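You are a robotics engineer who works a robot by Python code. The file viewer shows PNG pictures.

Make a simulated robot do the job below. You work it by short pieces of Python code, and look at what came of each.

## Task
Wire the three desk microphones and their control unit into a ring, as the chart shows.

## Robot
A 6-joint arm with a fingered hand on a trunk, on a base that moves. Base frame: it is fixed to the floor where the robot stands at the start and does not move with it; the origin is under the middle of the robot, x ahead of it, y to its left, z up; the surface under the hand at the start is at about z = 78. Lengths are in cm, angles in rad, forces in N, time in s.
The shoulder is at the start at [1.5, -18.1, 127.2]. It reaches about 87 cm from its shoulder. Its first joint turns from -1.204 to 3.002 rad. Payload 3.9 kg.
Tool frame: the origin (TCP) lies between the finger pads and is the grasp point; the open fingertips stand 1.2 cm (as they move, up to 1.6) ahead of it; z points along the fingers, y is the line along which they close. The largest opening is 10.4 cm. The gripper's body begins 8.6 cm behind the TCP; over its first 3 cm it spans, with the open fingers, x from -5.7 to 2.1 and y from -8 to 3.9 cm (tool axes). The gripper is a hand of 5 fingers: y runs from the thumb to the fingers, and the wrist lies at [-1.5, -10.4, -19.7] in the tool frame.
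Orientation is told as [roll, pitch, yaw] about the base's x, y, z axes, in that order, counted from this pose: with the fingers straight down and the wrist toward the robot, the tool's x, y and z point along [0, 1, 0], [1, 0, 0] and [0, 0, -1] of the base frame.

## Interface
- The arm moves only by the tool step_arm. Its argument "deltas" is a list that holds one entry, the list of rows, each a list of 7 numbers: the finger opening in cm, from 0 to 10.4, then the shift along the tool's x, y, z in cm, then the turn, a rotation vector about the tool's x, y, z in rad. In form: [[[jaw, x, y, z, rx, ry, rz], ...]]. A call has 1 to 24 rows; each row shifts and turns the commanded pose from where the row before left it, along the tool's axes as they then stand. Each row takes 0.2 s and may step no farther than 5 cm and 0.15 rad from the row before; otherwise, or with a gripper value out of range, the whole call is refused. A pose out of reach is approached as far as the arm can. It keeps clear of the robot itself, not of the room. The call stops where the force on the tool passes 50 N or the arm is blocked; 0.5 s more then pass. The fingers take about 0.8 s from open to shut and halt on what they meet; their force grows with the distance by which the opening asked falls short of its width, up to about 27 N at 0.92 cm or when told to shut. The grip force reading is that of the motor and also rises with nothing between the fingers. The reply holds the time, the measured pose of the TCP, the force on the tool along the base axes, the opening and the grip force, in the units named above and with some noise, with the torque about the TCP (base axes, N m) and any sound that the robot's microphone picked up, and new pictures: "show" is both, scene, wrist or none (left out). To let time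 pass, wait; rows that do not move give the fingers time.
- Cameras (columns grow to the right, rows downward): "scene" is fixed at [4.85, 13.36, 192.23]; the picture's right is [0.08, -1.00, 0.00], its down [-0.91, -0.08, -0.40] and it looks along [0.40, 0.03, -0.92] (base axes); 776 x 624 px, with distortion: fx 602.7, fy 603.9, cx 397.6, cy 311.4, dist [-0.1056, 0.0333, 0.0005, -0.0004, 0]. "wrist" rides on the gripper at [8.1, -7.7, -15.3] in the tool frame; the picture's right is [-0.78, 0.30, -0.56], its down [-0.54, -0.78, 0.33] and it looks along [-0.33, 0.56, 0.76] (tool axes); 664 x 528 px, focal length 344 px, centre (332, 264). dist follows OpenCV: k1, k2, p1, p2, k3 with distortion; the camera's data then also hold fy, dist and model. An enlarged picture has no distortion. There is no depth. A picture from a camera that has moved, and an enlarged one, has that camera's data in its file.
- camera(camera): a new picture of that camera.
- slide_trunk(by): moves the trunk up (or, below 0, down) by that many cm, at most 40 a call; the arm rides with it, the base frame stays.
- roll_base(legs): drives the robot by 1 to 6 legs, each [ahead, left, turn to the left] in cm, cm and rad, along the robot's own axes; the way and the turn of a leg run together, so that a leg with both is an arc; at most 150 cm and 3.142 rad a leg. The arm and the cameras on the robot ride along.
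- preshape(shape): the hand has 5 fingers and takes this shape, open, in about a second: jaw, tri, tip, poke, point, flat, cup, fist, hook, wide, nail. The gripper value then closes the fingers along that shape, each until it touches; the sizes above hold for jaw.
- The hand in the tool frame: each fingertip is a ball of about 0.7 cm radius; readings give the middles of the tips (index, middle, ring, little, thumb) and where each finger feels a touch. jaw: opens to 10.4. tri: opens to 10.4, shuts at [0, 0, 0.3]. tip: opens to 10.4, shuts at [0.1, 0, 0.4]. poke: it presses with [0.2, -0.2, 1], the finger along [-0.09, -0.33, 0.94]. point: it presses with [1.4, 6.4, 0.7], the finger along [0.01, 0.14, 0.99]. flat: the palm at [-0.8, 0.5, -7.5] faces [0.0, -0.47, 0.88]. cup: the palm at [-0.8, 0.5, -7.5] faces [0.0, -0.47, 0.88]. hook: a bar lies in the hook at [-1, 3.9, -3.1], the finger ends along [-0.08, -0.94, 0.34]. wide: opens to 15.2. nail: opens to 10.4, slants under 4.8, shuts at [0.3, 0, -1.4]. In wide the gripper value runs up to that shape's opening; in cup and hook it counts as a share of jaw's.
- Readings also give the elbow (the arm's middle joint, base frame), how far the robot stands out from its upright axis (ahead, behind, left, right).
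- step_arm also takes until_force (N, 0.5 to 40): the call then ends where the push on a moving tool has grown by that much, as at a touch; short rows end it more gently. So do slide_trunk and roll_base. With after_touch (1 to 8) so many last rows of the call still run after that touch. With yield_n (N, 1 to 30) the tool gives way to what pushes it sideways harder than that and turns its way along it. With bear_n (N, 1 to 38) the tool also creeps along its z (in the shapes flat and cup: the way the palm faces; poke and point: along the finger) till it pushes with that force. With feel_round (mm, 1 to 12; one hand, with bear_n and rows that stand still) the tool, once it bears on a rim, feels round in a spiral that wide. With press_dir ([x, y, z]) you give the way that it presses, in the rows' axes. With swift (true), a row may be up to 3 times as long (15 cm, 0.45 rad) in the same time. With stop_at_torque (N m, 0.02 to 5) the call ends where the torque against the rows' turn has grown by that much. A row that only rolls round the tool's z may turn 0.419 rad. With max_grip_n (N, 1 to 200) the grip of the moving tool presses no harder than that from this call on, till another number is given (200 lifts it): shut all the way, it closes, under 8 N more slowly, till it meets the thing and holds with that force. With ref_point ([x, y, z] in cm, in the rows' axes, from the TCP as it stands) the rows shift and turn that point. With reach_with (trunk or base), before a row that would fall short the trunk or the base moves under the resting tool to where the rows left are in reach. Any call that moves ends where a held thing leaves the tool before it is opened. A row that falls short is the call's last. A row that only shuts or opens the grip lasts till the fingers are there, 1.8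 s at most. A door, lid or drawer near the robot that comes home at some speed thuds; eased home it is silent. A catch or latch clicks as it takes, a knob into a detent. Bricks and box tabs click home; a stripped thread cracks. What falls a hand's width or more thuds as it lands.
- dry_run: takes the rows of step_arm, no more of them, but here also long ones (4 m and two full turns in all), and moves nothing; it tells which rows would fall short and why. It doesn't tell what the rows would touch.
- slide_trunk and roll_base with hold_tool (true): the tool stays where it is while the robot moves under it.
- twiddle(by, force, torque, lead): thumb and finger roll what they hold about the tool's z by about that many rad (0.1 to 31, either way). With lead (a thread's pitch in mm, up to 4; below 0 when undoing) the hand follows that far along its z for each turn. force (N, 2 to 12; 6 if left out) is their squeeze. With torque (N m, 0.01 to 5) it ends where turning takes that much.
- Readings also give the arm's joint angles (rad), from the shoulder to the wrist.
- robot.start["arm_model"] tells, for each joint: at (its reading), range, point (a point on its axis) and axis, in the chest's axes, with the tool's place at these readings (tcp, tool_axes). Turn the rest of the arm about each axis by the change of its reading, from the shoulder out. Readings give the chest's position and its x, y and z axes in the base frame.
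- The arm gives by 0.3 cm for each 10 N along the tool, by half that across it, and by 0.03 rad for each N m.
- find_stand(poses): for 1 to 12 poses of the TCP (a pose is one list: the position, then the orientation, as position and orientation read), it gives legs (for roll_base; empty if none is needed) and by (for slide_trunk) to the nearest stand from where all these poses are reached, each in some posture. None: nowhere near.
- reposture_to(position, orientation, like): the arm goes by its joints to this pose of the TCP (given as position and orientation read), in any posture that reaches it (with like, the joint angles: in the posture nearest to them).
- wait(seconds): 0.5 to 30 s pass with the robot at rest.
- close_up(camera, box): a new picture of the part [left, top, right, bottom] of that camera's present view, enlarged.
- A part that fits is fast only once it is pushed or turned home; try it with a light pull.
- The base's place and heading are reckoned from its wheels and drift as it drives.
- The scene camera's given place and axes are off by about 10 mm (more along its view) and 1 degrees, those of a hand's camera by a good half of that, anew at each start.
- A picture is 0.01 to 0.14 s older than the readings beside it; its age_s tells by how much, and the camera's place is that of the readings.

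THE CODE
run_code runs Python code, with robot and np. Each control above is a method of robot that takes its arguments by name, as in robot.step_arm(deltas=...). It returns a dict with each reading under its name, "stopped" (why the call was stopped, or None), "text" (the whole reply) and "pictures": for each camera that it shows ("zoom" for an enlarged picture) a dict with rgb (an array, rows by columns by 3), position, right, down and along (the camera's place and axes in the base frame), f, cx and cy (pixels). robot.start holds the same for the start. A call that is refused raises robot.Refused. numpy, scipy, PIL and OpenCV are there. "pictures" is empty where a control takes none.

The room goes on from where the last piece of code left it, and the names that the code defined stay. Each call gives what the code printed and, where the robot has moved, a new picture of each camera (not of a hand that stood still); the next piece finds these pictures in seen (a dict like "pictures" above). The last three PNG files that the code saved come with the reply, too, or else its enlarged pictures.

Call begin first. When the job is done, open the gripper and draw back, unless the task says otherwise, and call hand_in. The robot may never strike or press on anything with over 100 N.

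Request:
begin()

```text
The code runs in /workdir/runs/start0.
clock: 0.0
position: [45.3, -23.0, 109.34]
orientation: [0.001, 0.003, -0.001]
contact_force: [-0.2, 0.6, 0.3]
wrist_torque: [0.0, -0.03, 0.0]
gripper_width: 10.37
gripper_force: 0.0
shape: jaw
fingertips: [[0.57, 5.79, 0.31], [-1.18, 5.92, 0.43], [-2.8, 5.94, -0.03], [-4.28, 5.7, -1.89], [0.01, -5.86, 0.19]]
joint angles: [-0.422, 2.501, 0.0, 2.353, 0.661, -0.473, 1.951]
elbow: [15.63, -37.95, 149.89]
trunk travel left (down, up): [-37.5, 8.2]
robot x, y, heading: [-0.07, 0.25, -0.004]
stands out: [53.0, 28.4, 28.4, 46.0]
chest position: [-2.35, -0.35, 127.19]
chest axes: [[0.9998, 0.0001, -0.0199], [0.0, 1.0, 0.0029], [0.0199, -0.0029, 0.9998]]
at 0 s; pictures: scene, wrist
```

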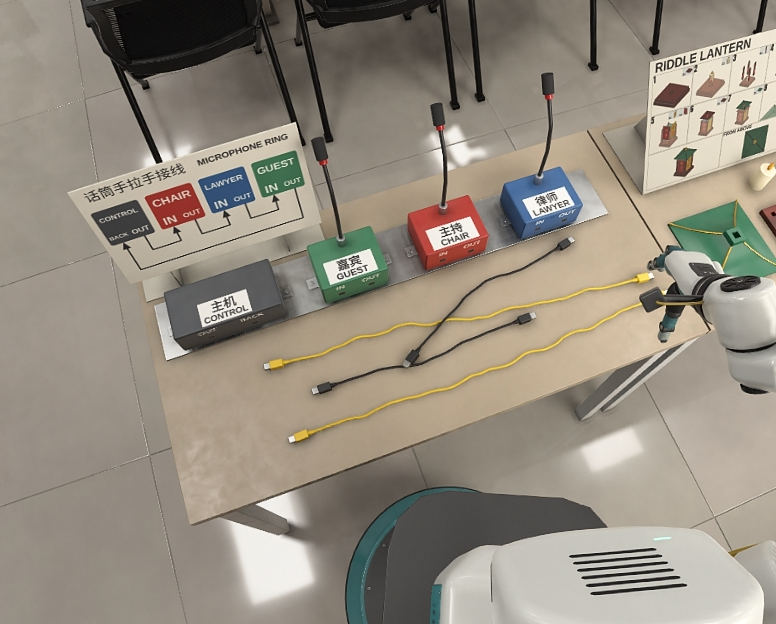

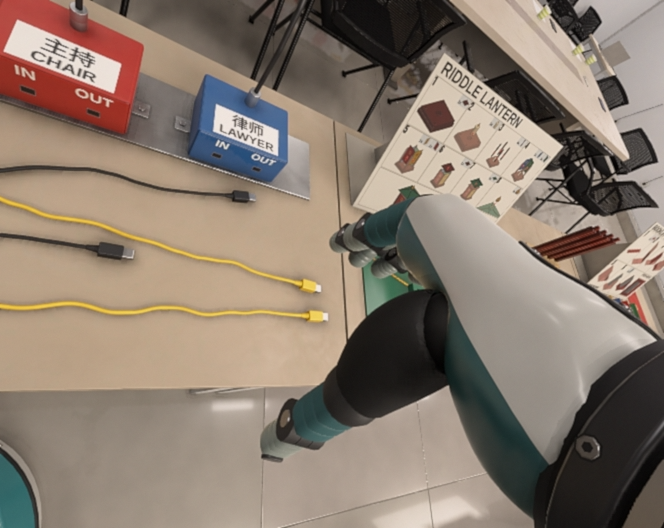

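```python
import json
from PIL import Image
print({k:(v if k!='pictures' else None) for k,v in robot.start.items()})
for k,v in robot.start['pictures'].items(): print(k,{a:b for a,b in v.items() if a!='rgb'})
def cu(cam,box,name):
    r=robot.close_up(camera=cam,box=box)
    p=r['pictures']['zoom']
    Image.fromarray(p['rgb']).save(name)
    return p
p=cu('scene',[60,110,340,300],'a.png'); print({a:b for a,b in p.items() if a!='rgb'}, p['rgb'].shape)
p=cu('scene',[150,220,400,400],'b.png')
p=cu('scene',[380,150,630,330],'c.png')
```

```text
{'stopped': None, 'text': 'clock: 0.0\nposition: [45.3, -23.0, 109.34]\norientation: [0.001, 0.003, -0.001]\ncontact_force: [-0.2, 0.6, 0.3]\nwrist_torque: [0.0, -0.03, 0.0]\ngripper_width: 10.37\ngripper_force: 0.0\nshape: jaw\nfingertips: [[0.57, 5.79, 0.31], [-1.18, 5.92, 0.43], [-2.8, 5.94, -0.03], [-4.28, 5.7, -1.89], [0.01, -5.86, 0.19]]\njoint angles: [-0.422, 2.501, 0.0, 2.353, 0.661, -0.473, 1.951]\nelbow: [15.63, -37.95, 149.89]\ntrunk travel left (down, up): [-37.5, 8.2]\nrobot x, y, heading: [-0.07, 0.25, -0.004]\nstands out: [53.0, 28.4, 28.4, 46.0]\nchest position: [-2.35, -0.35, 127.19]\nchest axes: [[0.9998, 0.0001, -0.0199], [0.0, 1.0, 0.0029], [0.0199, -0.0029, 0.9998]]', 'clock': 0.0, 'position': [45.3, -23.0, 109.34], 'orientation': [0.001, 0.003, -0.001], 'contact_force': [-0.2, 0.6, 0.3], 'wrist_torque': [0.0, -0.03, 0.0], 'gripper_width': 10.37, 'gripper_force': 0.0, 'shape': 'jaw', 'fingertips': [[0.57, 5.79, 0.31], [-1.18, 5.92, 0.43], [-2.8, 5.94, -0.03], [-4.28, 5.7, -1.89], [0.01, -5.86, 0.19]], 'joint angles': [-0.422, 2.501, 0.0, 2.353, 0.661, -0.473, 1.951], 'elbow': [15.63, -37.95, 149.89], 'trunk travel left (down, up)': [-37.5, 8.2], 'robot x, y, heading': [-0.07, 0.25, -0.004], 'stands out': [53.0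, 28.4, 28.4, 46.0], 'chest position': [-2.35, -0.35, 127.19], 'chest axes': [[0.9998, 0.0001, -0.0199], [0.0, 1.0, 0.0029], [0.0199, -0.0029, 0.9998]], 'pictures': None, 'arm_model': {'at': [-0.42167, 2.50053, 0.0, 2.35305, 0.66061, -0.47264, 1.95145], 'range': [[-1.15192, 2.96706], [-0.40143, 2.56563], [0.0, 0.0], [0.03491, 2.51327], [-2.86234, 2.86234], [-2.00713, 2.00713], [-3.00197, 3.00197]], 'point': [[3.91, -10.79, 0.14], [3.9, -17.76, 0.16], [7.16, -23.68, 7.44], [17.47, -37.49, 23.2], [24.12, -34.69, 16.07], [37.22, -23.74, 2.98], [40.61, -23.76, -1.35]], 'axis': [[-0.0001, -1.0, 0.0029], [-0.9127, 0.0012, 0.4086], [0.0, 0.0, 0.0], [0.2444, 0.803, 0.5435], [0.4166, 0.4192, -0.8067], [0.7303, 0.3741, 0.5716], [0.6174, -0.0034, -0.7866]], 'slides': [False, False, False, False, False, False, False], 'tcp': [48.05, -22.32, -16.54], 'tool_axes': [[-0.0001, 1.0, -0.0044], [0.9998, 0.0002, 0.0197], [0.0197, -0.0044, -0.9998]]}}
scene {'position': array([  4.85,  13.36, 192.23]), 'right': array([ 0.0848, -0.9964,  0.    ]), 'down': array([-0.912 , -0.0776, -0.4028]), 'along': array([ 0.4014,  0.0342, -0.9153]), 'f': 602.7, 'cx': 397.6, 'cy': 311.4, 'fy': 603.9, 'dist': array([-0.1056,  0.0333,  0.0005, -0.0004,  0.    ]), 'model': 'radial', 'age_s': 0.094}
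wrist {'position': array([ 37.86, -14.82, 124.7 ]), 'right': array([ 0.2968, -0.7765,  0.5557]), 'down': array([-0.7762, -0.5352, -0.3333]), 'along': array([ 0.5563, -0.3325, -0.7616]), 'f': 344.1, 'cx': 332.0, 'cy': 264.0, 'age_s': 0.106}
{'position': array([  4.85,  13.36, 192.23]), 'right': array([ 0.0848, -0.9964,  0.    ]), 'down': array([-0.912 , -0.0776, -0.4028]), 'along': array([ 0.4014,  0.0342, -0.9153]), 'f': 1588.6, 'cx': 928.0, 'cy': 605.8, 'age_s': 0.094} (628, 776, 3)
at 0 s; pictures: a.png, b.png, c.png
```

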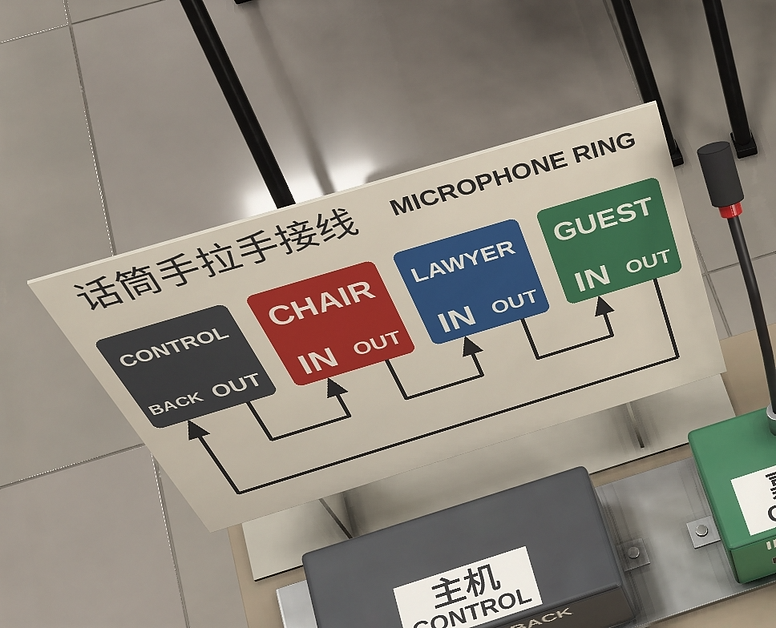

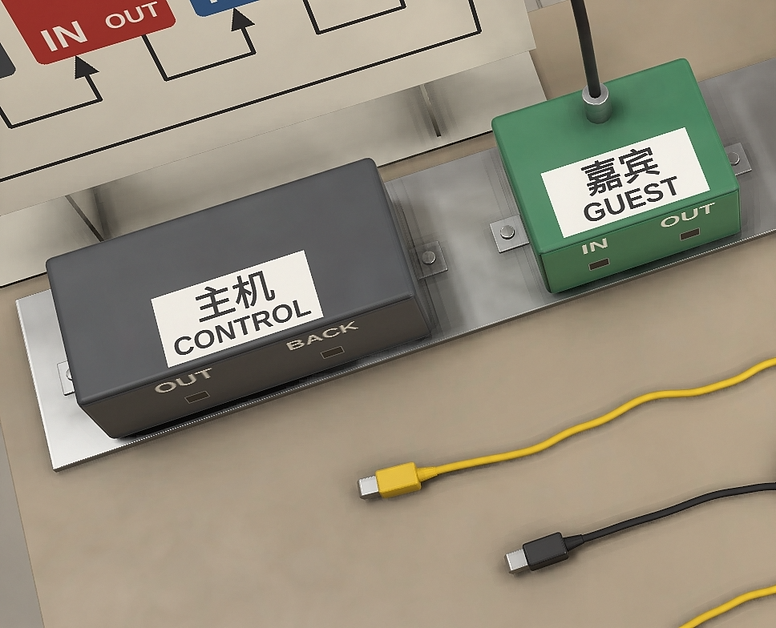

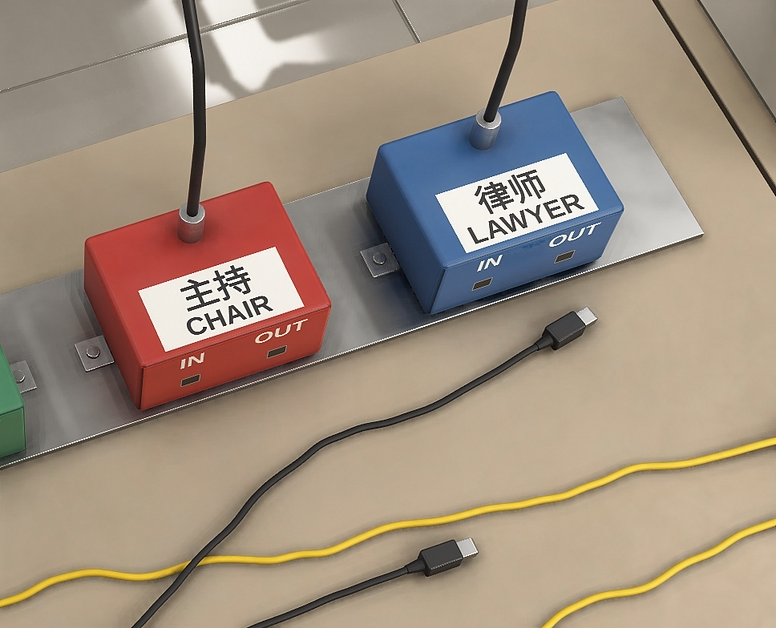

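```python
p1=cu('scene',[250,330,450,460],'a.png')
p2=cu('scene',[370,310,470,390],'b.png')
p3=cu('wrist',[80,130,340,340],'c.png')
```

```text
at 0 s; pictures: a.png, b.png, c.png
```

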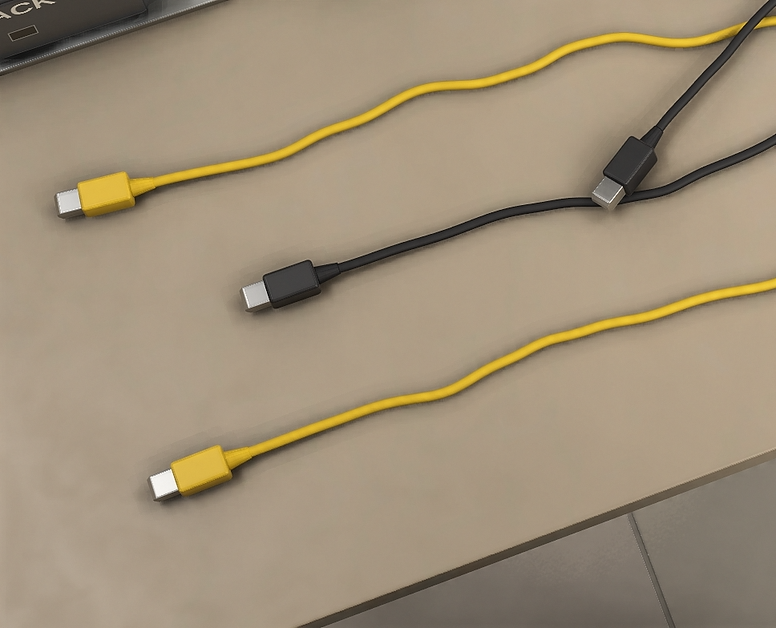

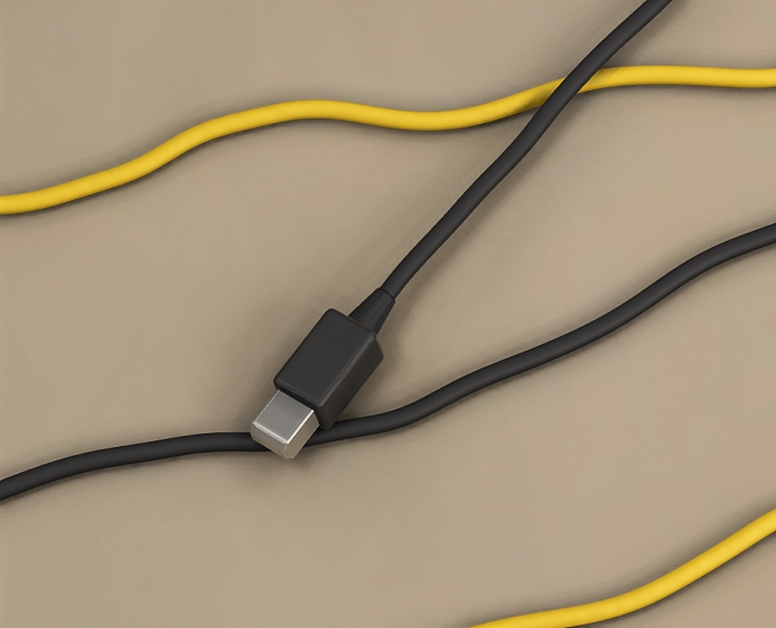

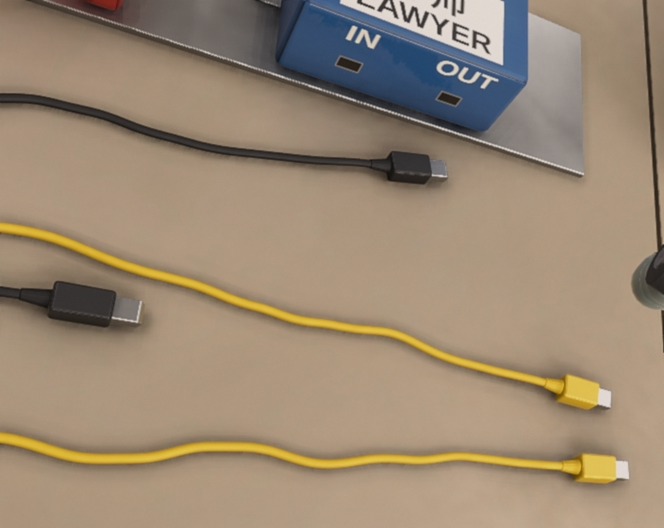

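```python
import cv2
from scipy.spatial.transform import Rotation as Rot
np.set_printoptions(precision=3,suppress=True,linewidth=160)
def ray(p,u,v):
    if 'dist' in p and p['dist'] is not None:
        K=np.array([[p['f'],0,p['cx']],[0,p.get('fy',p['f']),p['cy']],[0,0,1.]])
        x,y=cv2.undistortPoints(np.array([[[u,v]]],float),K,np.array(p['dist'],float))[0,0]
    else:
        x=(u-p['cx'])/p['f']; y=(v-p['cy'])/p.get('fy',p['f'])
    d=np.array(p['right'])*x+np.array(p['down'])*y+np.array(p['along'])
    return np.array(p['position'],float), d/np.linalg.norm(d)
def onz(p,u,v,z):
    o,d=ray(p,u,v); return o+d*(z-o[2])/d[2]
def proj(p,X):
    X=np.atleast_2d(np.array(X,float))-np.array(p['position'])
    c=np.stack([X@np.array(p['right']),X@np.array(p['down']),X@np.array(p['along'])],1)
    if 'dist' in p and p['dist'] is not None:
        K=np.array([[p['f'],0,p['cx']],[0,p.get('fy',p['f']),p['cy']],[0,0,1.]])
        return cv2.projectPoints(c,np.zeros(3),np.zeros(3),K,np.array(p['dist'],float))[0][:,0].squeeze()
    return np.stack([p['cx']+p['f']*c[:,0]/c[:,2],p['cy']+p.get('fy',p['f'])*c[:,1]/c[:,2]],1).squeeze()
def tri(obs):
    A=np.zeros((3,3));b=np.zeros(3);rs=[]
    for p,u,v in obs:
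        o,d=ray(p,u,v);M=np.eye(3)-np.outer(d,d);A+=M;b+=M@o;rs.append((o,M))
    X=np.linalg.solve(A,b)
    return X,[round(float(np.linalg.norm(M@(X-o))),3) for o,M in rs]
S0=robot.start['pictures']['scene'];W0=robot.start['pictures']['wrist']
for n,s,w in [('yel1R',(645,277),(309,286)),('lawIN',(539.5,228.5),(216,155)),('lawOUT',(566,219),(256,169)),('blkR1',(565,243),(241,196)),('blkR2',(524,318),(111,251))]:
    print(n,tri([(S0,*s),(W0,*w)]),onz(S0,*s,78.5),onz(W0,*w,78.5))
for n,s in [('y1L',(275,365)),('b2L',(323,388)),('y2L',(300,436)),('b1L',(412,356)),('tblFL',(191,524)),('tblFR',(700,338)),('plateFL',(165,360)),('plateFR',(608,213))]:
    print(n,onz(S0,*s,78.5))
```

```text
yel1R (array([ 64.093, -32.109,  82.39 ]), [1.259, 1.259]) [ 67.314 -34.832  78.5  ] [ 65.287 -32.556  78.5  ]
lawIN (array([ 73.018, -10.337,  83.748]), [0.9, 0.9]) [ 77.33  -11.992  78.5  ] [76.323 -9.408 78.5  ]
lawOUT (array([ 76.591, -16.13 ,  82.562]), [1.098, 1.098]) [ 80.384 -18.017  78.5  ] [ 78.971 -15.592  78.5  ]
blkR1 (array([ 71.506, -16.319,  81.197]), [0.931, 0.931]) [ 74.137 -17.576  78.5  ] [ 72.465 -15.992  78.5  ]
blkR2 (array([53.129, -7.684, 82.93 ]), [0.338, 0.338]) [55.46  -8.483 78.5  ] [54.361 -7.032 78.5  ]
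y1L [41.047 40.973 78.5  ]
b2L [37.191 30.778 78.5  ]
y2L [27.408 33.912 78.5  ]
b1L [45.289 13.919 78.5  ]
tblFL [ 9.439 51.543 78.5  ]
tblFR [ 54.069 -45.465  78.5  ]
plateFL [40.073 63.552 78.5  ]
plateFR [ 82.926 -27.712  78.5  ]
at 0 s; pictures: none, as the robot has not moved
```

```python
import time
def grip(w,n=1,**k):
    return robot.step_arm(deltas=[[[w,0,0,0,0,0,0]]*n],**k)
for sh in ['tri','nail','tip']:
    r=robot.preshape(shape=sh); print(sh,r['gripper_width'],r['fingertips'])
    for w in [4,2.6,1.6]:
        r=grip(w,2,show='wrist'); print(' ',w,r['gripper_width'],r['fingertips'])
    Image.fromarray(r['pictures']['wrist']['rgb']).save(sh+'.png')
print(r['text'])
```

```text
tri 10.24 [[0.78, 5.84, 0.22], [-0.87, 5.87, 0.37], [-2.52, -0.8, -5.01], [-3.58, -0.97, -5.55], [0.01, -5.86, 0.19]]
  4 3.96 [[0.84, 2.73, 0.42], [-0.94, 2.65, 0.45], [-2.49, -0.76, -5.48], [-3.74, -0.84, -6.13], [0.05, -2.85, 0.2]]
  2.6 2.5 [[0.84, 2.0, 0.42], [-0.94, 2.03, 0.42], [-2.49, -0.76, -5.48], [-3.72, -0.76, -6.15], [-0.06, -2.14, 0.27]]
  1.6 1.57 [[0.74, 1.5, 0.41], [-0.88, 1.47, 0.36], [-2.49, -0.78, -5.63], [-3.65, -0.75, -6.19], [0.06, -1.63, 0.31]]
nail 9.28 [[0.07, 5.81, 0.32], [-0.9, -0.36, -4.51], [-2.49, -0.78, -5.63], [-3.65, -0.75, -6.19], [0.04, -5.79, 0.19]]
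  4 4.05 [[0.07, 2.7, -1.39], [-0.91, -0.4, -4.71], [-2.55, -0.7, -5.51], [-3.65, -0.75, -6.19], [0.1, -2.77, -1.46]]
  2.6 2.58 [[0.18, 1.97, -1.37], [-0.91, -0.4, -4.71], [-2.48, -0.81, -5.54], [-3.65, -0.75, -6.19], [0.28, -2.11, -1.56]]
  1.6 1.64 [[0.35, 1.41, -1.46], [-0.91, -0.4, -4.71], [-2.54, -0.66, -5.68], [-3.7, -0.81, -6.2], [0.28, -1.57, -1.5]]
tip 9.05 [[-0.05, 5.87, 0.21], [-0.91, -0.4, -4.71], [-2.51, -0.77, -5.53], [-3.7, -0.81, -6.2], [0.1, -5.77, 0.18]]
  4 3.77 [[-0.02, 2.71, 0.38], [-0.91, -0.4, -4.71], [-2.51, -0.77, -5.53], [-3.61, -0.88, -6.09], [0.02, -2.81, 0.32]]
  2.6 2.31 [[-0.05, 1.94, 0.36], [-0.87, -0.33, -4.69], [-2.51, -0.77, -5.53], [-3.69, -0.81, -6.14], [0.05, -2.02, 0.25]]
  1.6 1.27 [[0.1, 1.5, 0.33], [-0.8, -0.42, -4.72], [-2.51, -0.77, -5.53], [-3.64, -0.74, -6.19], [0.07, -1.49, 0.3]]
clock: 15.2
position: [45.29, -22.9, 109.49]
orientation: [0.001, 0.003, -0.001]
contact_force: [0.4, 0.2, -0.7]
mean force: [-0.25, 0.14, 0.26]
wrist_torque: [0.02, 0.02, -0.02]
gripper_width: 1.27
gripper_force: 0.0
shape: tip
fingertips: [[0.1, 1.5, 0.33], [-0.8, -0.42, -4.72], [-2.51, -0.77, -5.53], [-3.64, -0.74, -6.19], [0.07, -1.49, 0.3]]
joint angles: [-0.417, 2.508, 0.0, 2.356, 0.665, -0.469, 1.955]
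elbow: [15.5, -37.9, 150.22]
joints allow a turn about the tool's z of: [0.0, -0.524]
trunk travel left (down, up): [-37.5, 8.2]
robot x, y, heading: [-0.07, 0.25, -0.004]
stands out: [49.6, 28.4, 28.4, 45.8]
chest position: [-2.35, -0.35, 127.19]
chest axes: [[0.9998, 0.0001, -0.0199], [0.0, 1.0, 0.0029], [0.0199, -0.0029, 0.9998]]
at 15 s; pictures: scene, wrist, tri.png, nail.png, tip.png
```

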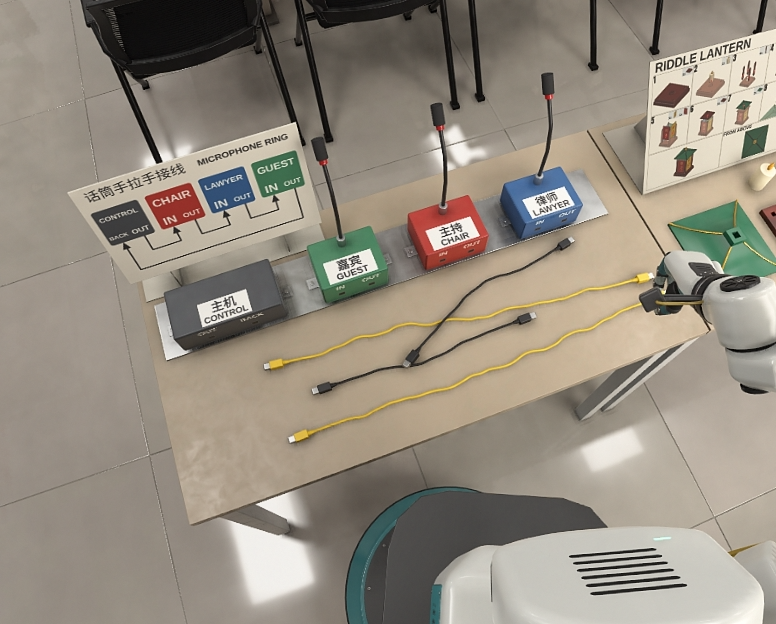

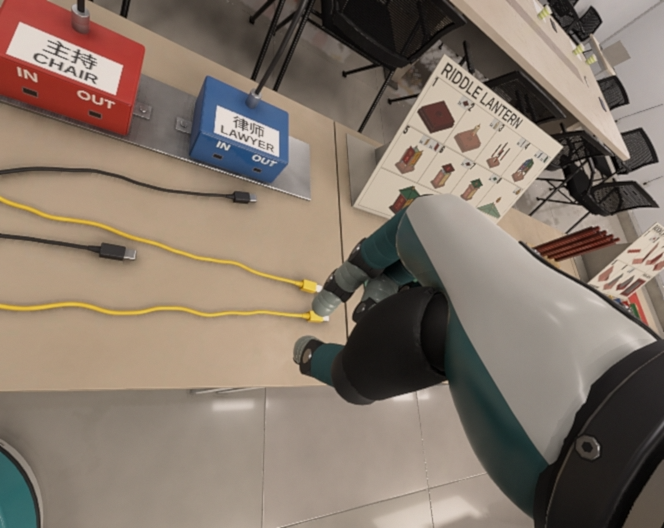

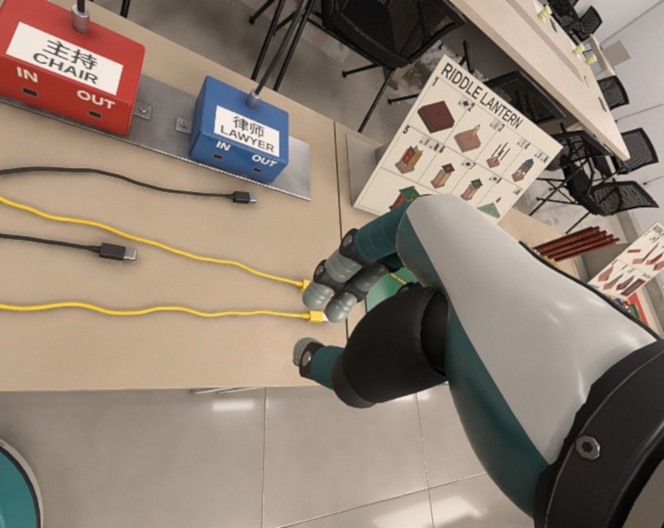

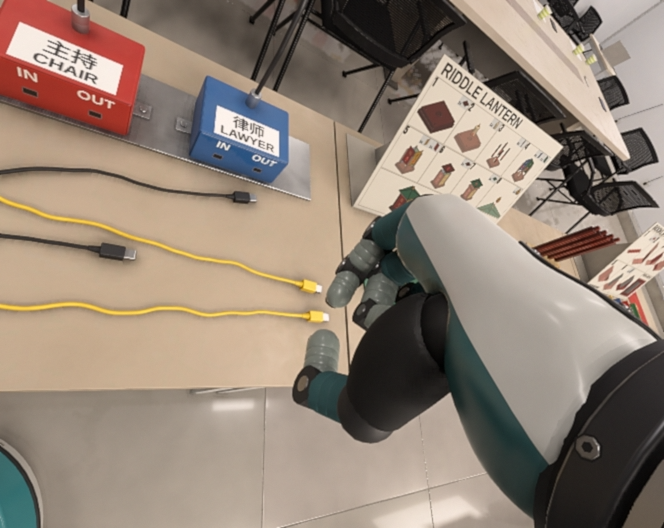

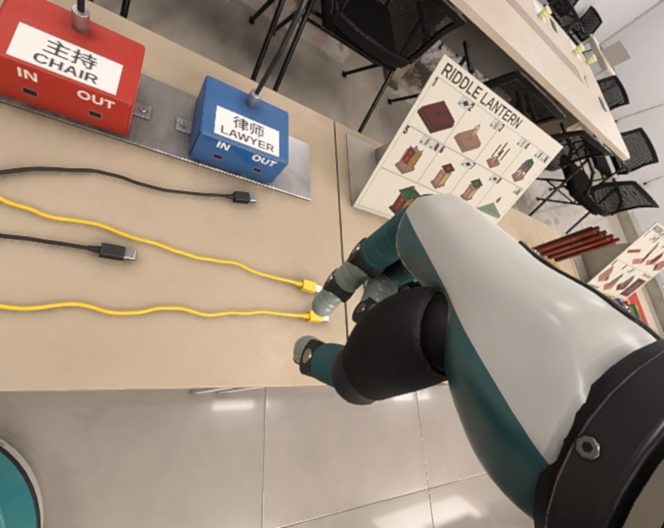

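```python
AM=robot.start['arm_model']
q0=np.array(AM['at']);QR=np.array(AM['range']);JP=np.array(AM['point']);JA=np.array(AM['axis'])
T0=np.eye(4);T0[:3,:3]=np.array(AM['tool_axes']).T;T0[:3,3]=AM['tcp']
R00=np.array([[0,1,0],[1,0,0],[0,0,-1.]]).T
def rpy2R(o): return Rot.from_euler('xyz',o).as_matrix()@R00
def R2rpy(R): return Rot.from_matrix(R@R00.T).as_euler('xyz')
def rod(a,t):
    K=np.array([[0,-a[2],a[1]],[a[2],0,-a[0]],[-a[1],a[0],0]]);return np.eye(3)+np.sin(t)*K+(1-np.cos(t))*K@K
JAn=np.array([a/np.linalg.norm(a) if np.linalg.norm(a)>0 else a for a in JA])
def fk(q):
    R=np.eye(3);p=np.zeros(3);pts=[];axs=[]
    for i in range(7):
        pts.append(R@JP[i]+p);axs.append(R@JAn[i])
        if i==2: continue
        Ri=rod(JAn[i],q[i]-q0[i]);p=R@(JP[i]-Ri@JP[i])+p;R=R@Ri
    return R@T0[:3,:3],R@T0[:3,3]+p,np.array(pts),np.array(axs)
def ik(Rt,pt,q,it=60):
    q=np.array(q,float)
    for k in range(it):
        R,p,pts,axs=fk(q)
        e=np.r_[(pt-p)/30,Rot.from_matrix(Rt@R.T).as_rotvec()]
        if np.linalg.norm(e)<1e-4: return q,True
        J=np.vstack([np.cross(axs,p-pts).T/30,axs.T])
        dq=J.T@np.linalg.solve(J@J.T+1e-3*np.eye(6),e)
        m=np.abs(dq).max()
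        if m>0.5: dq*=0.5/m
        q=np.clip(q+dq,QR[:,0],QR[:,1])
    return q,np.linalg.norm(e)<2e-3
def margin(q):
    m=np.minimum(q-QR[:,0],QR[:,1]-q);m[2]=9;return m.min()
rng=np.random.default_rng(0)
def ikall(Rt,pt,n=12):
    S=[]
    for i in range(n):
        q,ok=ik(Rt,pt,q0 if i==0 else rng.uniform(QR[:,0],QR[:,1]),40)
        if ok and not any(np.abs(q-s).max()<0.05 for s in S): S.append(q)
    return S
R,p,pts,axs=fk(r['joint angles']);C=np.array(r['chest axes']).T;c=np.array(r['chest position'])
print(C@p+c,R2rpy(C@R),(C@pts.T).T+c)
print('joint pts in tool',(R.T@(pts-p).T).T,(R.T@axs.T).T)
def Rtool(yaw,tilt=0,lean=0):
    # yaw about base z; tilt about tool y; lean about tool x
    return rod([0,0,1],yaw)@R00@rod([1,0,0],lean)@rod([0,1,0],tilt)
t0=time.time()
for yaw in [-2.4,-1.57,-0.8,0,0.8,1.57,2.4,3.14]:
  for pt in [(55,0,-46),(55,-20,-46),(55,-40,-46)]:
    S=ikall(Rtool(yaw),np.array(pt,float),8)
    print(yaw,pt,[(np.round(s,2).tolist(),round(margin(s),2)) for s in S])
print(time.time()-t0)
```

```text
[ 45.295 -22.458 109.78 ] [-0.001  0.001  0.001] [[  1.562 -11.14  127.221]
 [  1.552 -18.11  127.221]
 [  4.942 -23.991 134.473]
 [ 15.534 -37.707 150.128]
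 [ 22.044 -34.898 142.873]
 [ 34.874 -23.951 129.516]
 [ 38.173 -23.954 125.116]]
joint pts in tool [[ 11.328 -43.746 -17.404]
 [  4.358 -43.759 -17.397]
 [ -1.532 -40.381 -24.648]
 [-15.268 -29.814 -40.301]
 [-12.457 -23.295 -33.056]
 [ -1.505 -10.444 -19.723]
 [ -1.506  -7.14  -15.327]] [[-1.    -0.001  0.001]
 [ 0.    -0.907 -0.421]
 [ 0.     0.     0.   ]
 [ 0.805  0.25  -0.538]
 [ 0.419  0.401  0.814]
 [ 0.375  0.74  -0.558]
 [-0.     0.602  0.799]]
-2.4 (55, 0, -46) []
-2.4 (55, -20, -46) [([1.04, -0.18, 0.0, 0.12, -0.42, -1.74, 2.64], np.float64(0.09)), ([0.93, -0.01, 0.0, 0.52, 2.69, 1.93, -0.79], np.float64(0.08))]
-2.4 (55, -40, -46) []
-1.57 (55, 0, -46) []
-1.57 (55, -20, -46) [([0.54, -0.25, 0.0, 0.98, -0.85, -1.62, 1.71], np.float64(0.15))]
-1.57 (55, -40, -46) [([0.53, 0.36, 0.0, 1.19, 2.82, 1.63, -1.78], np.float64(0.05)), ([0.55, 0.13, 0.0, 0.99, -0.53, -1.51, 1.53], np.float64(0.5))]
-0.8 (55, 0, -46) []
-0.8 (55, -20, -46) [([0.3, -0.23, 0.0, 1.38, -0.72, -1.26, 0.9], np.float64(0.17))]
-0.8 (55, -40, -46) [([0.32, 0.24, 0.0, 1.35, -0.22, -1.21, 0.81], np.float64(0.64))]
0 (55, 0, -46) []
0 (55, -20, -46) [([0.23, -0.07, 0.0, 1.6, -0.07, -1.19, -0.0], np.float64(0.33))]
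0 (55, -40, -46) [([0.29, 0.67, 0.0, 1.16, -2.32, 0.91, 2.83], np.float64(0.18))]
0.8 (55, 0, -46) [([0.37, -0.37, 0.0, 1.41, 0.08, -1.31, -0.75], np.float64(0.03))]
0.8 (55, -20, -46) [([0.38, 0.35, 0.0, 1.2, -2.28, 1.23, 2.13], np.float64(0.58)), ([0.36, 0.14, 0.0, 1.5, 0.59, -1.4, -0.78], np.float64(0.54))]
0.8 (55, -40, -46) [([0.52, 0.54, 0.0, 1.08, 1.03, -1.34, -1.09], np.float64(0.67)), ([0.58, 0.62, 0.0, 0.64, -1.95, 1.23, 1.65], np.float64(0.6))]
1.57 (55, 0, -46) [([0.63, -0.25, 0.0, 1.07, 0.44, -1.61, -1.39], np.float64(0.16)), ([0.65, -0.04, 0.0, 0.82, -2.53, 1.48, 1.54], np.float64(0.34))]
1.57 (55, -20, -46) [([0.65, 0.15, 0.0, 1.07, 0.78, -1.73, -1.54], np.float64(0.27))]
1.57 (55, -40, -46) []
2.4 (55, 0, -46) []
2.4 (55, -20, -46) []
2.4 (55, -40, -46) []
3.14 (55, 0, -46) []
3.14 (55, -20, -46) []
3.14 (55, -40, -46) []
2.550734519958496
at 15 s; pictures: none, as the robot has not moved
```

```python
seeds=[q0,np.array([0.3,0.3,0,1.3,-0.3,-1.2,0.8]),np.array([0.3,0.3,0,1.3,0.6,-1.2,-0.8]),np.array([0.4,0.4,0,1.2,-2.3,1.2,2.1]),np.array([0.4,0.4,0,1.2,2.7,1.2,-1.5]),np.array([-0.4,2.2,0,2.0,0.6,0.8,0.])]
def best(R,p):
    b=None
    for i,s in enumerate(seeds):
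        q,ok=ik(R,np.array(p,float),s,25)
        if ok and (b is None or margin(q)>margin(b)): b=q
    return b
t0=time.time()
for z in [-46,-30]:
  for name,yaw,tilt in [('A ins',-1.57,.55),('A pickL',0,.55),('A pickR',-3.14,.55),('B ins',1.57,-.55),('B pickR',0,-.55),('B pickL',3.14,-.55)]:
    print(name,z,' cols y=0,-15,-30,-45,-60')
    for x in [35,50,65]:
        row=[]
        for y in [0,-15,-30,-45,-60]:
            q=best(Rtool(yaw,tilt),(x,y,z))
            row.append('   --     ' if q is None else '%.2f(%s%s) '%(margin(q),'U' if q[1]>1.57 else 'D','+' if q[5]>0 else '-')+' ')
        print('  x',x,''.join(row))
print(time.time()-t0)
```

```text
A ins -46  cols y=0,-15,-30,-45,-60
  x 35    --        --     0.27(D-)  0.58(D-)  0.49(D-)  
  x 50    --     0.10(D+)  0.32(D-)  0.73(D-)  1.01(D-)  
  x 65    --     0.22(D+)  0.35(D-)  0.61(D-)     --     
A pickL -46  cols y=0,-15,-30,-45,-60
  x 35    --     0.31(D-)  0.48(D-)  0.70(D+)     --     
  x 50 0.03(D-)  0.51(D-)  0.90(D-)  0.94(D-)     --     
  x 65 0.17(D-)  0.47(D-)  0.69(D-)     --        --     
A pickR -46  cols y=0,-15,-30,-45,-60
  x 35    --        --        --        --     0.02(D-)  
  x 50    --        --     0.01(D+)     --        --     
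  x 65    --        --        --        --        --     
B ins -46  cols y=0,-15,-30,-45,-60
  x 35 0.28(D+)  0.60(D+)  0.67(D+)  0.70(D+)  0.37(D-)  
  x 50 0.33(D+)  0.72(D+)  0.83(D+)  0.68(D-)     --     
  x 65 0.35(D+)  0.60(D+)  0.70(D-)     --        --     
B pickR -46  cols y=0,-15,-30,-45,-60
  x 35    --        --     0.29(D-)  0.55(D-)  0.54(D-)  
  x 50    --        --     0.34(D-)  0.76(D-)  1.04(D-)  
  x 65 0.01(D+)  0.11(D-)  0.37(D-)  0.62(D-)     --     
B pickL -46  cols y=0,-15,-30,-45,-60
  x 35    --        --        --        --        --     
  x 50    --     0.05(D+)     --        --        --     
  x 65    --        --        --        --        --     
A ins -30  cols y=0,-15,-30,-45,-60
  x 35    --        --     0.09(D-)     --        --     
  x 50    --        --     0.27(D-)  0.42(D-)  0.75(D-)  
  x 65    --     0.17(D+)  0.33(D-)  0.66(D-)  0.77(D-)  
A pickL -30  cols y=0,-15,-30,-45,-60
  x 35    --     0.11(U-)     --        --        --     
  x 50    --     0.38(D-)  0.54(D-)  0.94(D-)     --     
  x 65 0.11(D-)  0.48(D-)  0.65(D-)     --        --     
A pickR -30  cols y=0,-15,-30,-45,-60
  x 35    --        --        --     0.02(U+)  0.06(U+)  
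  x 50    --        --        --        --        --     
  x 65    --        --        --        --        --     
B ins -30  cols y=0,-15,-30,-45,-60
  x 35 0.12(D+)  0.23(D+)     --        --        --     
  x 50 0.28(D+)  0.54(D+)  0.70(D+)  0.68(D-)     --     
  x 65 0.33(D+)  0.58(D+)  0.55(D+)     --        --     
B pickR -30  cols y=0,-15,-30,-45,-60
  x 35    --        --     0.05(D-)     --        --     
  x 50    --        --     0.30(D-)  0.57(D-)  0.89(D-)  
  x 65    --     0.03(D-)  0.35(D-)  0.68(D-)  0.70(D-)  
B pickL -30  cols y=0,-15,-30,-45,-60
  x 35    --        --     0.16(U+)  0.03(U+)     --     
  x 50    --        --        --        --        --     
  x 65    --        --        --        --        --     
14.509533643722534
at 15 s; pictures: none, as the robot has not moved
```

```python
r=robot.roll_base(legs=[[0,0,0.43]])
print(r['text'])
print({a:b for a,b in r['pictures']['scene'].items() if a!='rgb'})
```

```text
clock: 17.0
position: [50.79, -2.31, 109.56]
orientation: [0.002, 0.001, 0.422]
contact_force: [0.2, -0.4, -0.3]
wrist_torque: [-0.01, 0.02, 0.02]
gripper_width: 1.28
gripper_force: 0.0
shape: tip
fingertips: [[0.08, 1.55, 0.4], [-0.87, -0.34, -4.68], [-2.51, -0.77, -5.53], [-3.64, -0.74, -6.19], [-0.05, -1.58, 0.24]]
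joint angles: [-0.417, 2.506, 0.0, 2.356, 0.667, -0.469, 1.953]
elbow: [29.52, -28.14, 150.17]
trunk travel left (down, up): [-37.5, 8.2]
robot x, y, heading: [0.22, 0.06, 0.426]
stands out: [49.5, 30.9, 28.4, 45.8]
chest position: [-2.08, -1.4, 127.22]
chest axes: [[0.9116, 0.4106, -0.0196], [-0.4107, 0.9118, 0.003], [0.0191, 0.0053, 0.9998]]
{'position': array([  4.85,  13.36, 192.23]), 'right': array([ 0.085, -0.996,  0.   ]), 'down': array([-0.912, -0.078, -0.403]), 'along': array([ 0.401,  0.034, -0.915]), 'f': 602.7, 'cx': 397.6, 'cy': 311.4, 'fy': 603.9, 'dist': array([-0.106,  0.033,  0.001, -0.   ,  0.   ]), 'model': 'radial', 'age_s': 0.091}
at 17 s; pictures: scene, wrist
```

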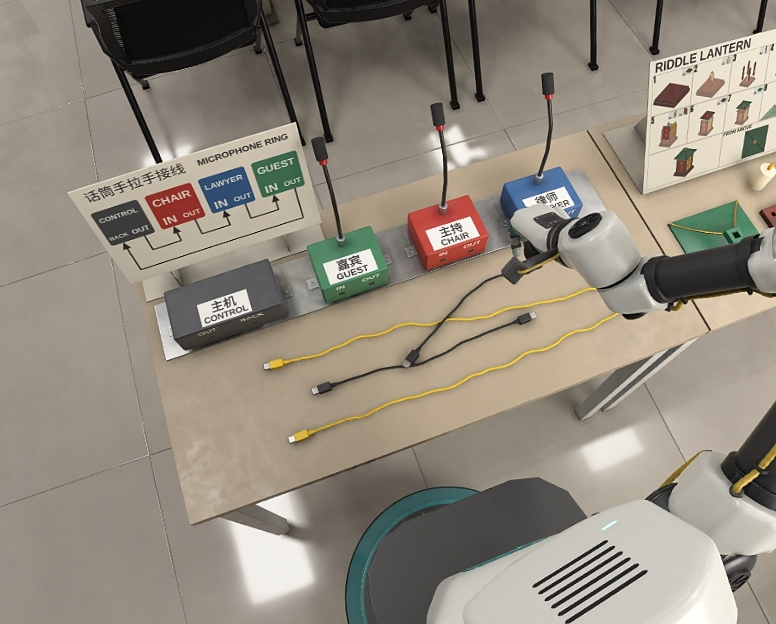

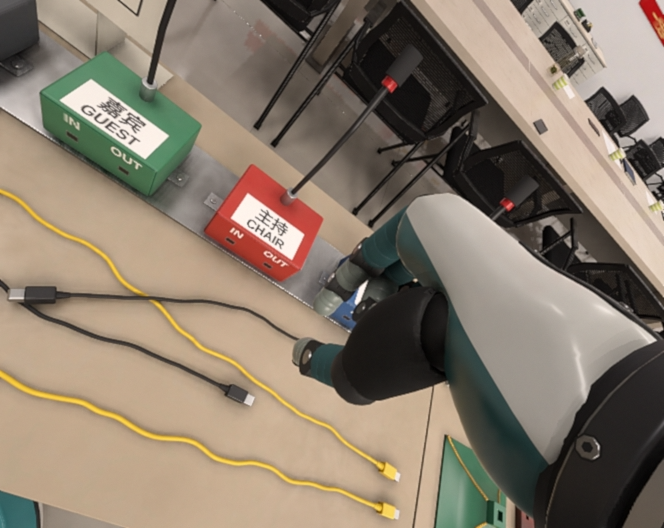

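```python
W1=seen['wrist']
PSI=0.43
def TF():
    return rod([0,0,1],PSI)
def w2t(X): return TF().T@np.array(X,float)
def t2w(X): return TF()@np.array(X,float)
for n,s,w in [('chair head',(437,106),(410,50)),('chair neckbase',(444,205),(290,192)),('law head',(547,76),(530,180)),('guest neckbase',(340,240),(149,86)),('chIN',(442,262),(231,243)),('chOUT',(469,254),(270,267)),('gIN',(342,293),(71,137)),('gOUT',(371,283),(121,172))]:
    X,e=tri([(S0,*s),(W1,*w)]);print(n,X,w2t(X),e)
def state():
    return robot.wait(seconds=0.5)
def chest(r): return np.array(r['chest axes']).T,np.array(r['chest position'])
C,c=chest(r)
for pt in [(45,-35,104),(42,-30,104),(45,-30,100)]:
    Rw=TF()@Rtool(0,0.3);pw=t2w(pt)
    print(pt,[(np.round(s,2).tolist(),round(margin(s),2)) for s in ikall(C.T@Rw,C.T@(pw-c),20)])
```

```text
chair head [ 82.443  13.162 108.393] [ 80.425 -22.405 108.393] [0.409, 0.409]
chair neckbase [75.552 10.166 86.235] [ 72.912 -22.255  86.235] [0.797, 0.797]
law head [ 93.024  -7.896 107.631] [ 81.264 -45.956 107.631] [0.222, 0.222]
guest neckbase [65.594 30.229 86.864] [72.224  0.133 86.864] [0.131, 0.131]
chIN [65.126  9.225 81.099] [ 63.043 -18.763  81.099] [0.423, 0.423]
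chOUT [69.999  3.364 77.24 ] [ 65.029 -26.123  77.24 ] [0.19, 0.19]
gIN [55.757 28.91  82.504] [62.733  3.034 82.504] [0.274, 0.274]
gOUT [58.25  23.267 82.437] [62.647 -3.134 82.437] [0.516, 0.516]
(45, -35, 104) [([-0.28, 1.71, 0.0, 2.14, 1.26, -0.56, 0.86], np.float64(0.38)), ([0.04, 1.25, 0.0, 2.13, 1.19, -1.06, 0.65], np.float64(0.38)), ([0.15, 1.24, 0.0, 1.72, -1.71, 1.06, -2.94], np.float64(0.07))]
(42, -30, 104) [([0.03, 1.35, 0.0, 1.93, -1.75, 0.96, -2.7], np.float64(0.3)), ([-0.31, 1.81, 0.0, 1.93, -1.46, 0.48, -2.68], np.float64(0.32))]
(45, -30, 100) [([-0.63, 1.94, 0.0, 2.13, 0.55, -0.28, 1.64], np.float64(0.38)), ([-0.66, 2.4, 0.0, 1.87, -2.4, -0.04, -1.28], np.float64(0.16)), ([0.12, 0.82, 0.0, 2.18, 0.9, -1.36, 0.58], np.float64(0.33)), ([0.16, 1.04, 0.0, 1.81, -1.94, 1.14, -2.84], np.float64(0.16))]
at 17 s; pictures: none, as the robot has not moved
```

```python
LAST={'r':r,'w':1.6}
def upd(r):
    LAST['r']=r;return r
def pose(r=None):
    r=r or LAST['r'];return rpy2R(r['orientation']),np.array(r['position'],float)
def rows_to(R1,p1,w=None,R0=None,p0=None,ds=3.0,da=0.12,nmin=1):
    if R0 is None: R0,p0=pose()
    w=LAST['w'] if w is None else w
    rv=Rot.from_matrix(R0.T@R1).as_rotvec()
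    n=max(nmin,int(np.ceil(np.linalg.norm(p1-p0)/ds)),int(np.ceil(np.linalg.norm(rv)/da)))
    rows=[];R=R0.copy();dR=Rot.from_rotvec(rv/n).as_matrix()
    for i in range(n):
        rows.append([float(w)]+(R.T@(p1-p0)/n).tolist()+(rv/n).tolist());R=R@dR
    return rows
def sim(rows,r=None):
    r=r or LAST['r'];C,c=chest(r);q=np.array(r['joint angles']);R,p=fk(q)[:2];mm=9;ok=True;mj=0
    for row in rows:
        p=p+R@np.array(row[1:4]);R=R@Rot.from_rotvec(row[4:7]).as_matrix()
        qn,o=ik(R,p,q);ok&=o;mj=max(mj,np.abs(qn-q).max());q=qn;mm=min(mm,margin(q))
    return bool(ok),round(float(mm),2),round(float(mj),2),np.round(q,2)
def brief(r=None):
    r=r or LAST['r'];R,p=pose(r)
    Rt=TF().T@R
    print('t',r['clock'],'pT',w2t(p),'rpyT',R2rpy(Rt),'F',w2t(r.get('mean force',r['contact_force'])),'w',r['gripper_width'],'gf',r['gripper_force'],'stop',r['stopped'])
    for k in r:
        if k not in KNOWN: print('   ',k,':',r[k])
KNOWN=set(r.keys())|{'mean force',"joints allow a turn about the tool's z of"}
def run(rows,**k):
    for i in range(0,len(rows),24):
        r=upd(robot.step_arm(deltas=[rows[i:i+24]],**k));LAST['w']=rows[min(len(rows),i+24)-1][0]
        if r['stopped']: break
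    return r
def go(Rt,pt,w=None,ds=3.0,da=0.12,quiet=False,**k):
    rows=rows_to(TF()@Rt,t2w(pt),w,ds=ds,da=da)
    s=sim(rows)
    if not s[0] or s[1]<0.04 or s[2]>0.7:
        print('PLAN BAD',s);raise RuntimeError('plan')
    r=run(rows,**k)
    if not quiet: brief(r)
    return r
Rw=TF()@Rtool(0,0.3);pw=t2w((48,-33,100))
qt,ok=ik(C.T@Rw,C.T@(pw-c),[0.12,0.82,0,2.18,0.9,-1.36,0.58]);print(qt,ok)
qc=np.array(r['joint angles'])
for s in np.linspace(0,1,6):
    R_,p_,pts,_=fk(qc+(qt-qc)*s);print(w2t(C@p_+c),w2t(C@pts[3]+c),w2t(C@pts[5]+c))
r=upd(robot.reposture_to(position=pw.tolist(),orientation=R2rpy(Rw).tolist(),like=qt.tolist()));brief();print(r['joint angles'])
```

```text
[ 0.23   0.795  0.     2.024  0.937 -1.378  0.462] True
[ 45.011 -22.864 109.802] [ 15.132 -37.942 150.123] [ 34.589 -24.306 129.542]
[ 48.286 -31.075 113.928] [  9.556 -45.698 143.975] [ 34.527 -31.137 131.564]
[ 48.585 -38.337 114.126] [  5.485 -50.283 134.803] [ 33.849 -37.189 130.916]
[ 47.74  -41.981 110.451] [  3.934 -51.169 124.087] [ 33.629 -41.325 127.794]
[ 47.369 -40.274 104.802] [  5.228 -48.255 113.635] [ 34.747 -42.567 123.126]
[ 48.002 -33.005 100.   ] [  8.939 -41.875 105.217] [ 37.555 -40.278 118.392]
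t 21.3 pT [ 47.981 -33.073  99.95 ] rpyT [0.302 0.002 0.001] F [ 0.75  -1.004 -0.1  ] w 1.34 gf 0.0 stop None
[0.232, 0.792, 0.0, 2.037, 0.93, -1.391, 0.475]
at 21 s; pictures: scene, wrist
```

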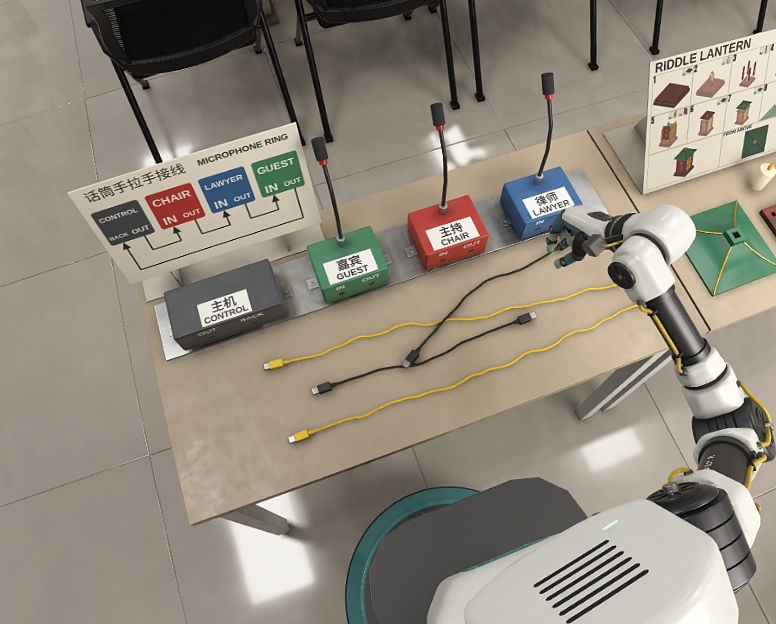

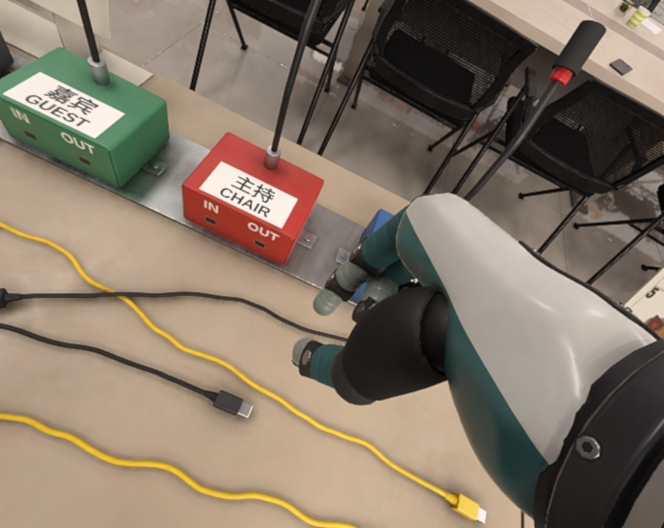

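```python
CAL=[]
def avgpose(n=3):
    Ps=[];Qs=[]
    for i in range(n):
        r=upd(robot.wait(seconds=0.5));Ps.append(r['position']);Qs.append(Rot.from_matrix(rpy2R(r['orientation'])).as_quat())
    return Rot.from_quat(Qs).mean().as_matrix(),np.mean(Ps,0)
def snap(tag=None):
    robot.wait(seconds=0.5)
    rr=robot.camera(camera='wrist');p=dict(rr['pictures']['wrist'])
    R,pp=avgpose(3);p['R']=R;p['p']=pp;p['base']=LAST['r']['robot x, y, heading']
    return p
rr=robot.camera(camera='wrist');print(rr.keys());print(rr['text'])
for (yaw,tilt,lean,pt) in [(0,0.3,0,(48,-33,100)),(0,0.3,0,(52,-40,92)),(0,0,0,(54,-45,90)),(0,-0.4,0,(54,-45,90)),(-0.6,0,0,(52,-42,92)),(-1.2,0.4,0,(52,-38,92)),(-1.57,0.55,0,(52,-42,88)),(-1.57,0.55,0,(52,-32,88)),(-0.8,0.3,0,(50,-32,92))]:
    go(Rtool(yaw,tilt,lean),pt);CAL.append(snap())
def mosaic(ims,name,cols=3,scale=0.6):
    ims=[cv2.resize(i,None,fx=scale,fy=scale,interpolation=cv2.INTER_AREA) for i in ims]
    h=max(i.shape[0] for i in ims);w=max(i.shape[1] for i in ims);rows=(len(ims)+cols-1)//cols
    M=np.zeros((h*rows,w*cols,3),np.uint8)
    for k,i in enumerate(ims): M[k//cols*h:k//cols*h+i.shape[0],k%cols*w:k%cols*w+i.shape[1]]=i
    Image.fromarray(M).save(name)
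mosaic([p['rgb'] for p in CAL],'a.png')
```

```text
dict_keys(['stopped', 'text', 'taken', 'pictures'])
taken
t 22.0 pT [ 48.   -32.96 100.  ] rpyT [ 0.302  0.    -0.005] F [-1.007  0.682 -0.3  ] w 1.34 gf 0.0 stop None
t 25.3 pT [ 52.148 -39.89   92.07 ] rpyT [ 0.295  0.002 -0.001] F [ 1.212 -1.436 -0.3  ] w 1.34 gf 0.0 stop None
t 28.4 pT [ 53.975 -44.854  89.96 ] rpyT [-0.003 -0.001  0.002] F [-0.125 -0.273  0.1  ] w 1.34 gf 0.1 stop None
t 31.7 pT [ 54.052 -45.142  90.   ] rpyT [-0.395 -0.001 -0.004] F [ 0.735 -0.557 -0.1  ] w 1.34 gf 0.0 stop None
t 35.4 pT [ 52.057 -41.983  91.99 ] rpyT [-0.003 -0.005 -0.606] F [-0.606 -0.602 -0.3  ] w 1.34 gf 0.0 stop None
t 39.1 pT [ 51.835 -38.031  92.03 ] rpyT [ 0.4    0.002 -1.201] F [-0.079  1.027 -0.2  ] w 1.34 gf 0.0 stop None
t 42.3 pT [ 51.951 -41.759  88.12 ] rpyT [ 0.548  0.001 -1.565] F [-0.545  0.25   0.2  ] w 1.34 gf 0.1 stop None
t 45.7 pT [ 52.151 -32.257  87.8  ] rpyT [ 0.556  0.006 -1.574] F [-0.481 -0.329 -0.6  ] w 1.35 gf 0.1 stop None
t 49.6 pT [ 50.085 -31.914  92.1  ] rpyT [ 0.295  0.002 -0.8  ] F [ 0.258  0.322 -0.8  ] w 1.35 gf 0.0 stop None
at 52 s; pictures: scene, wrist, a.png
```

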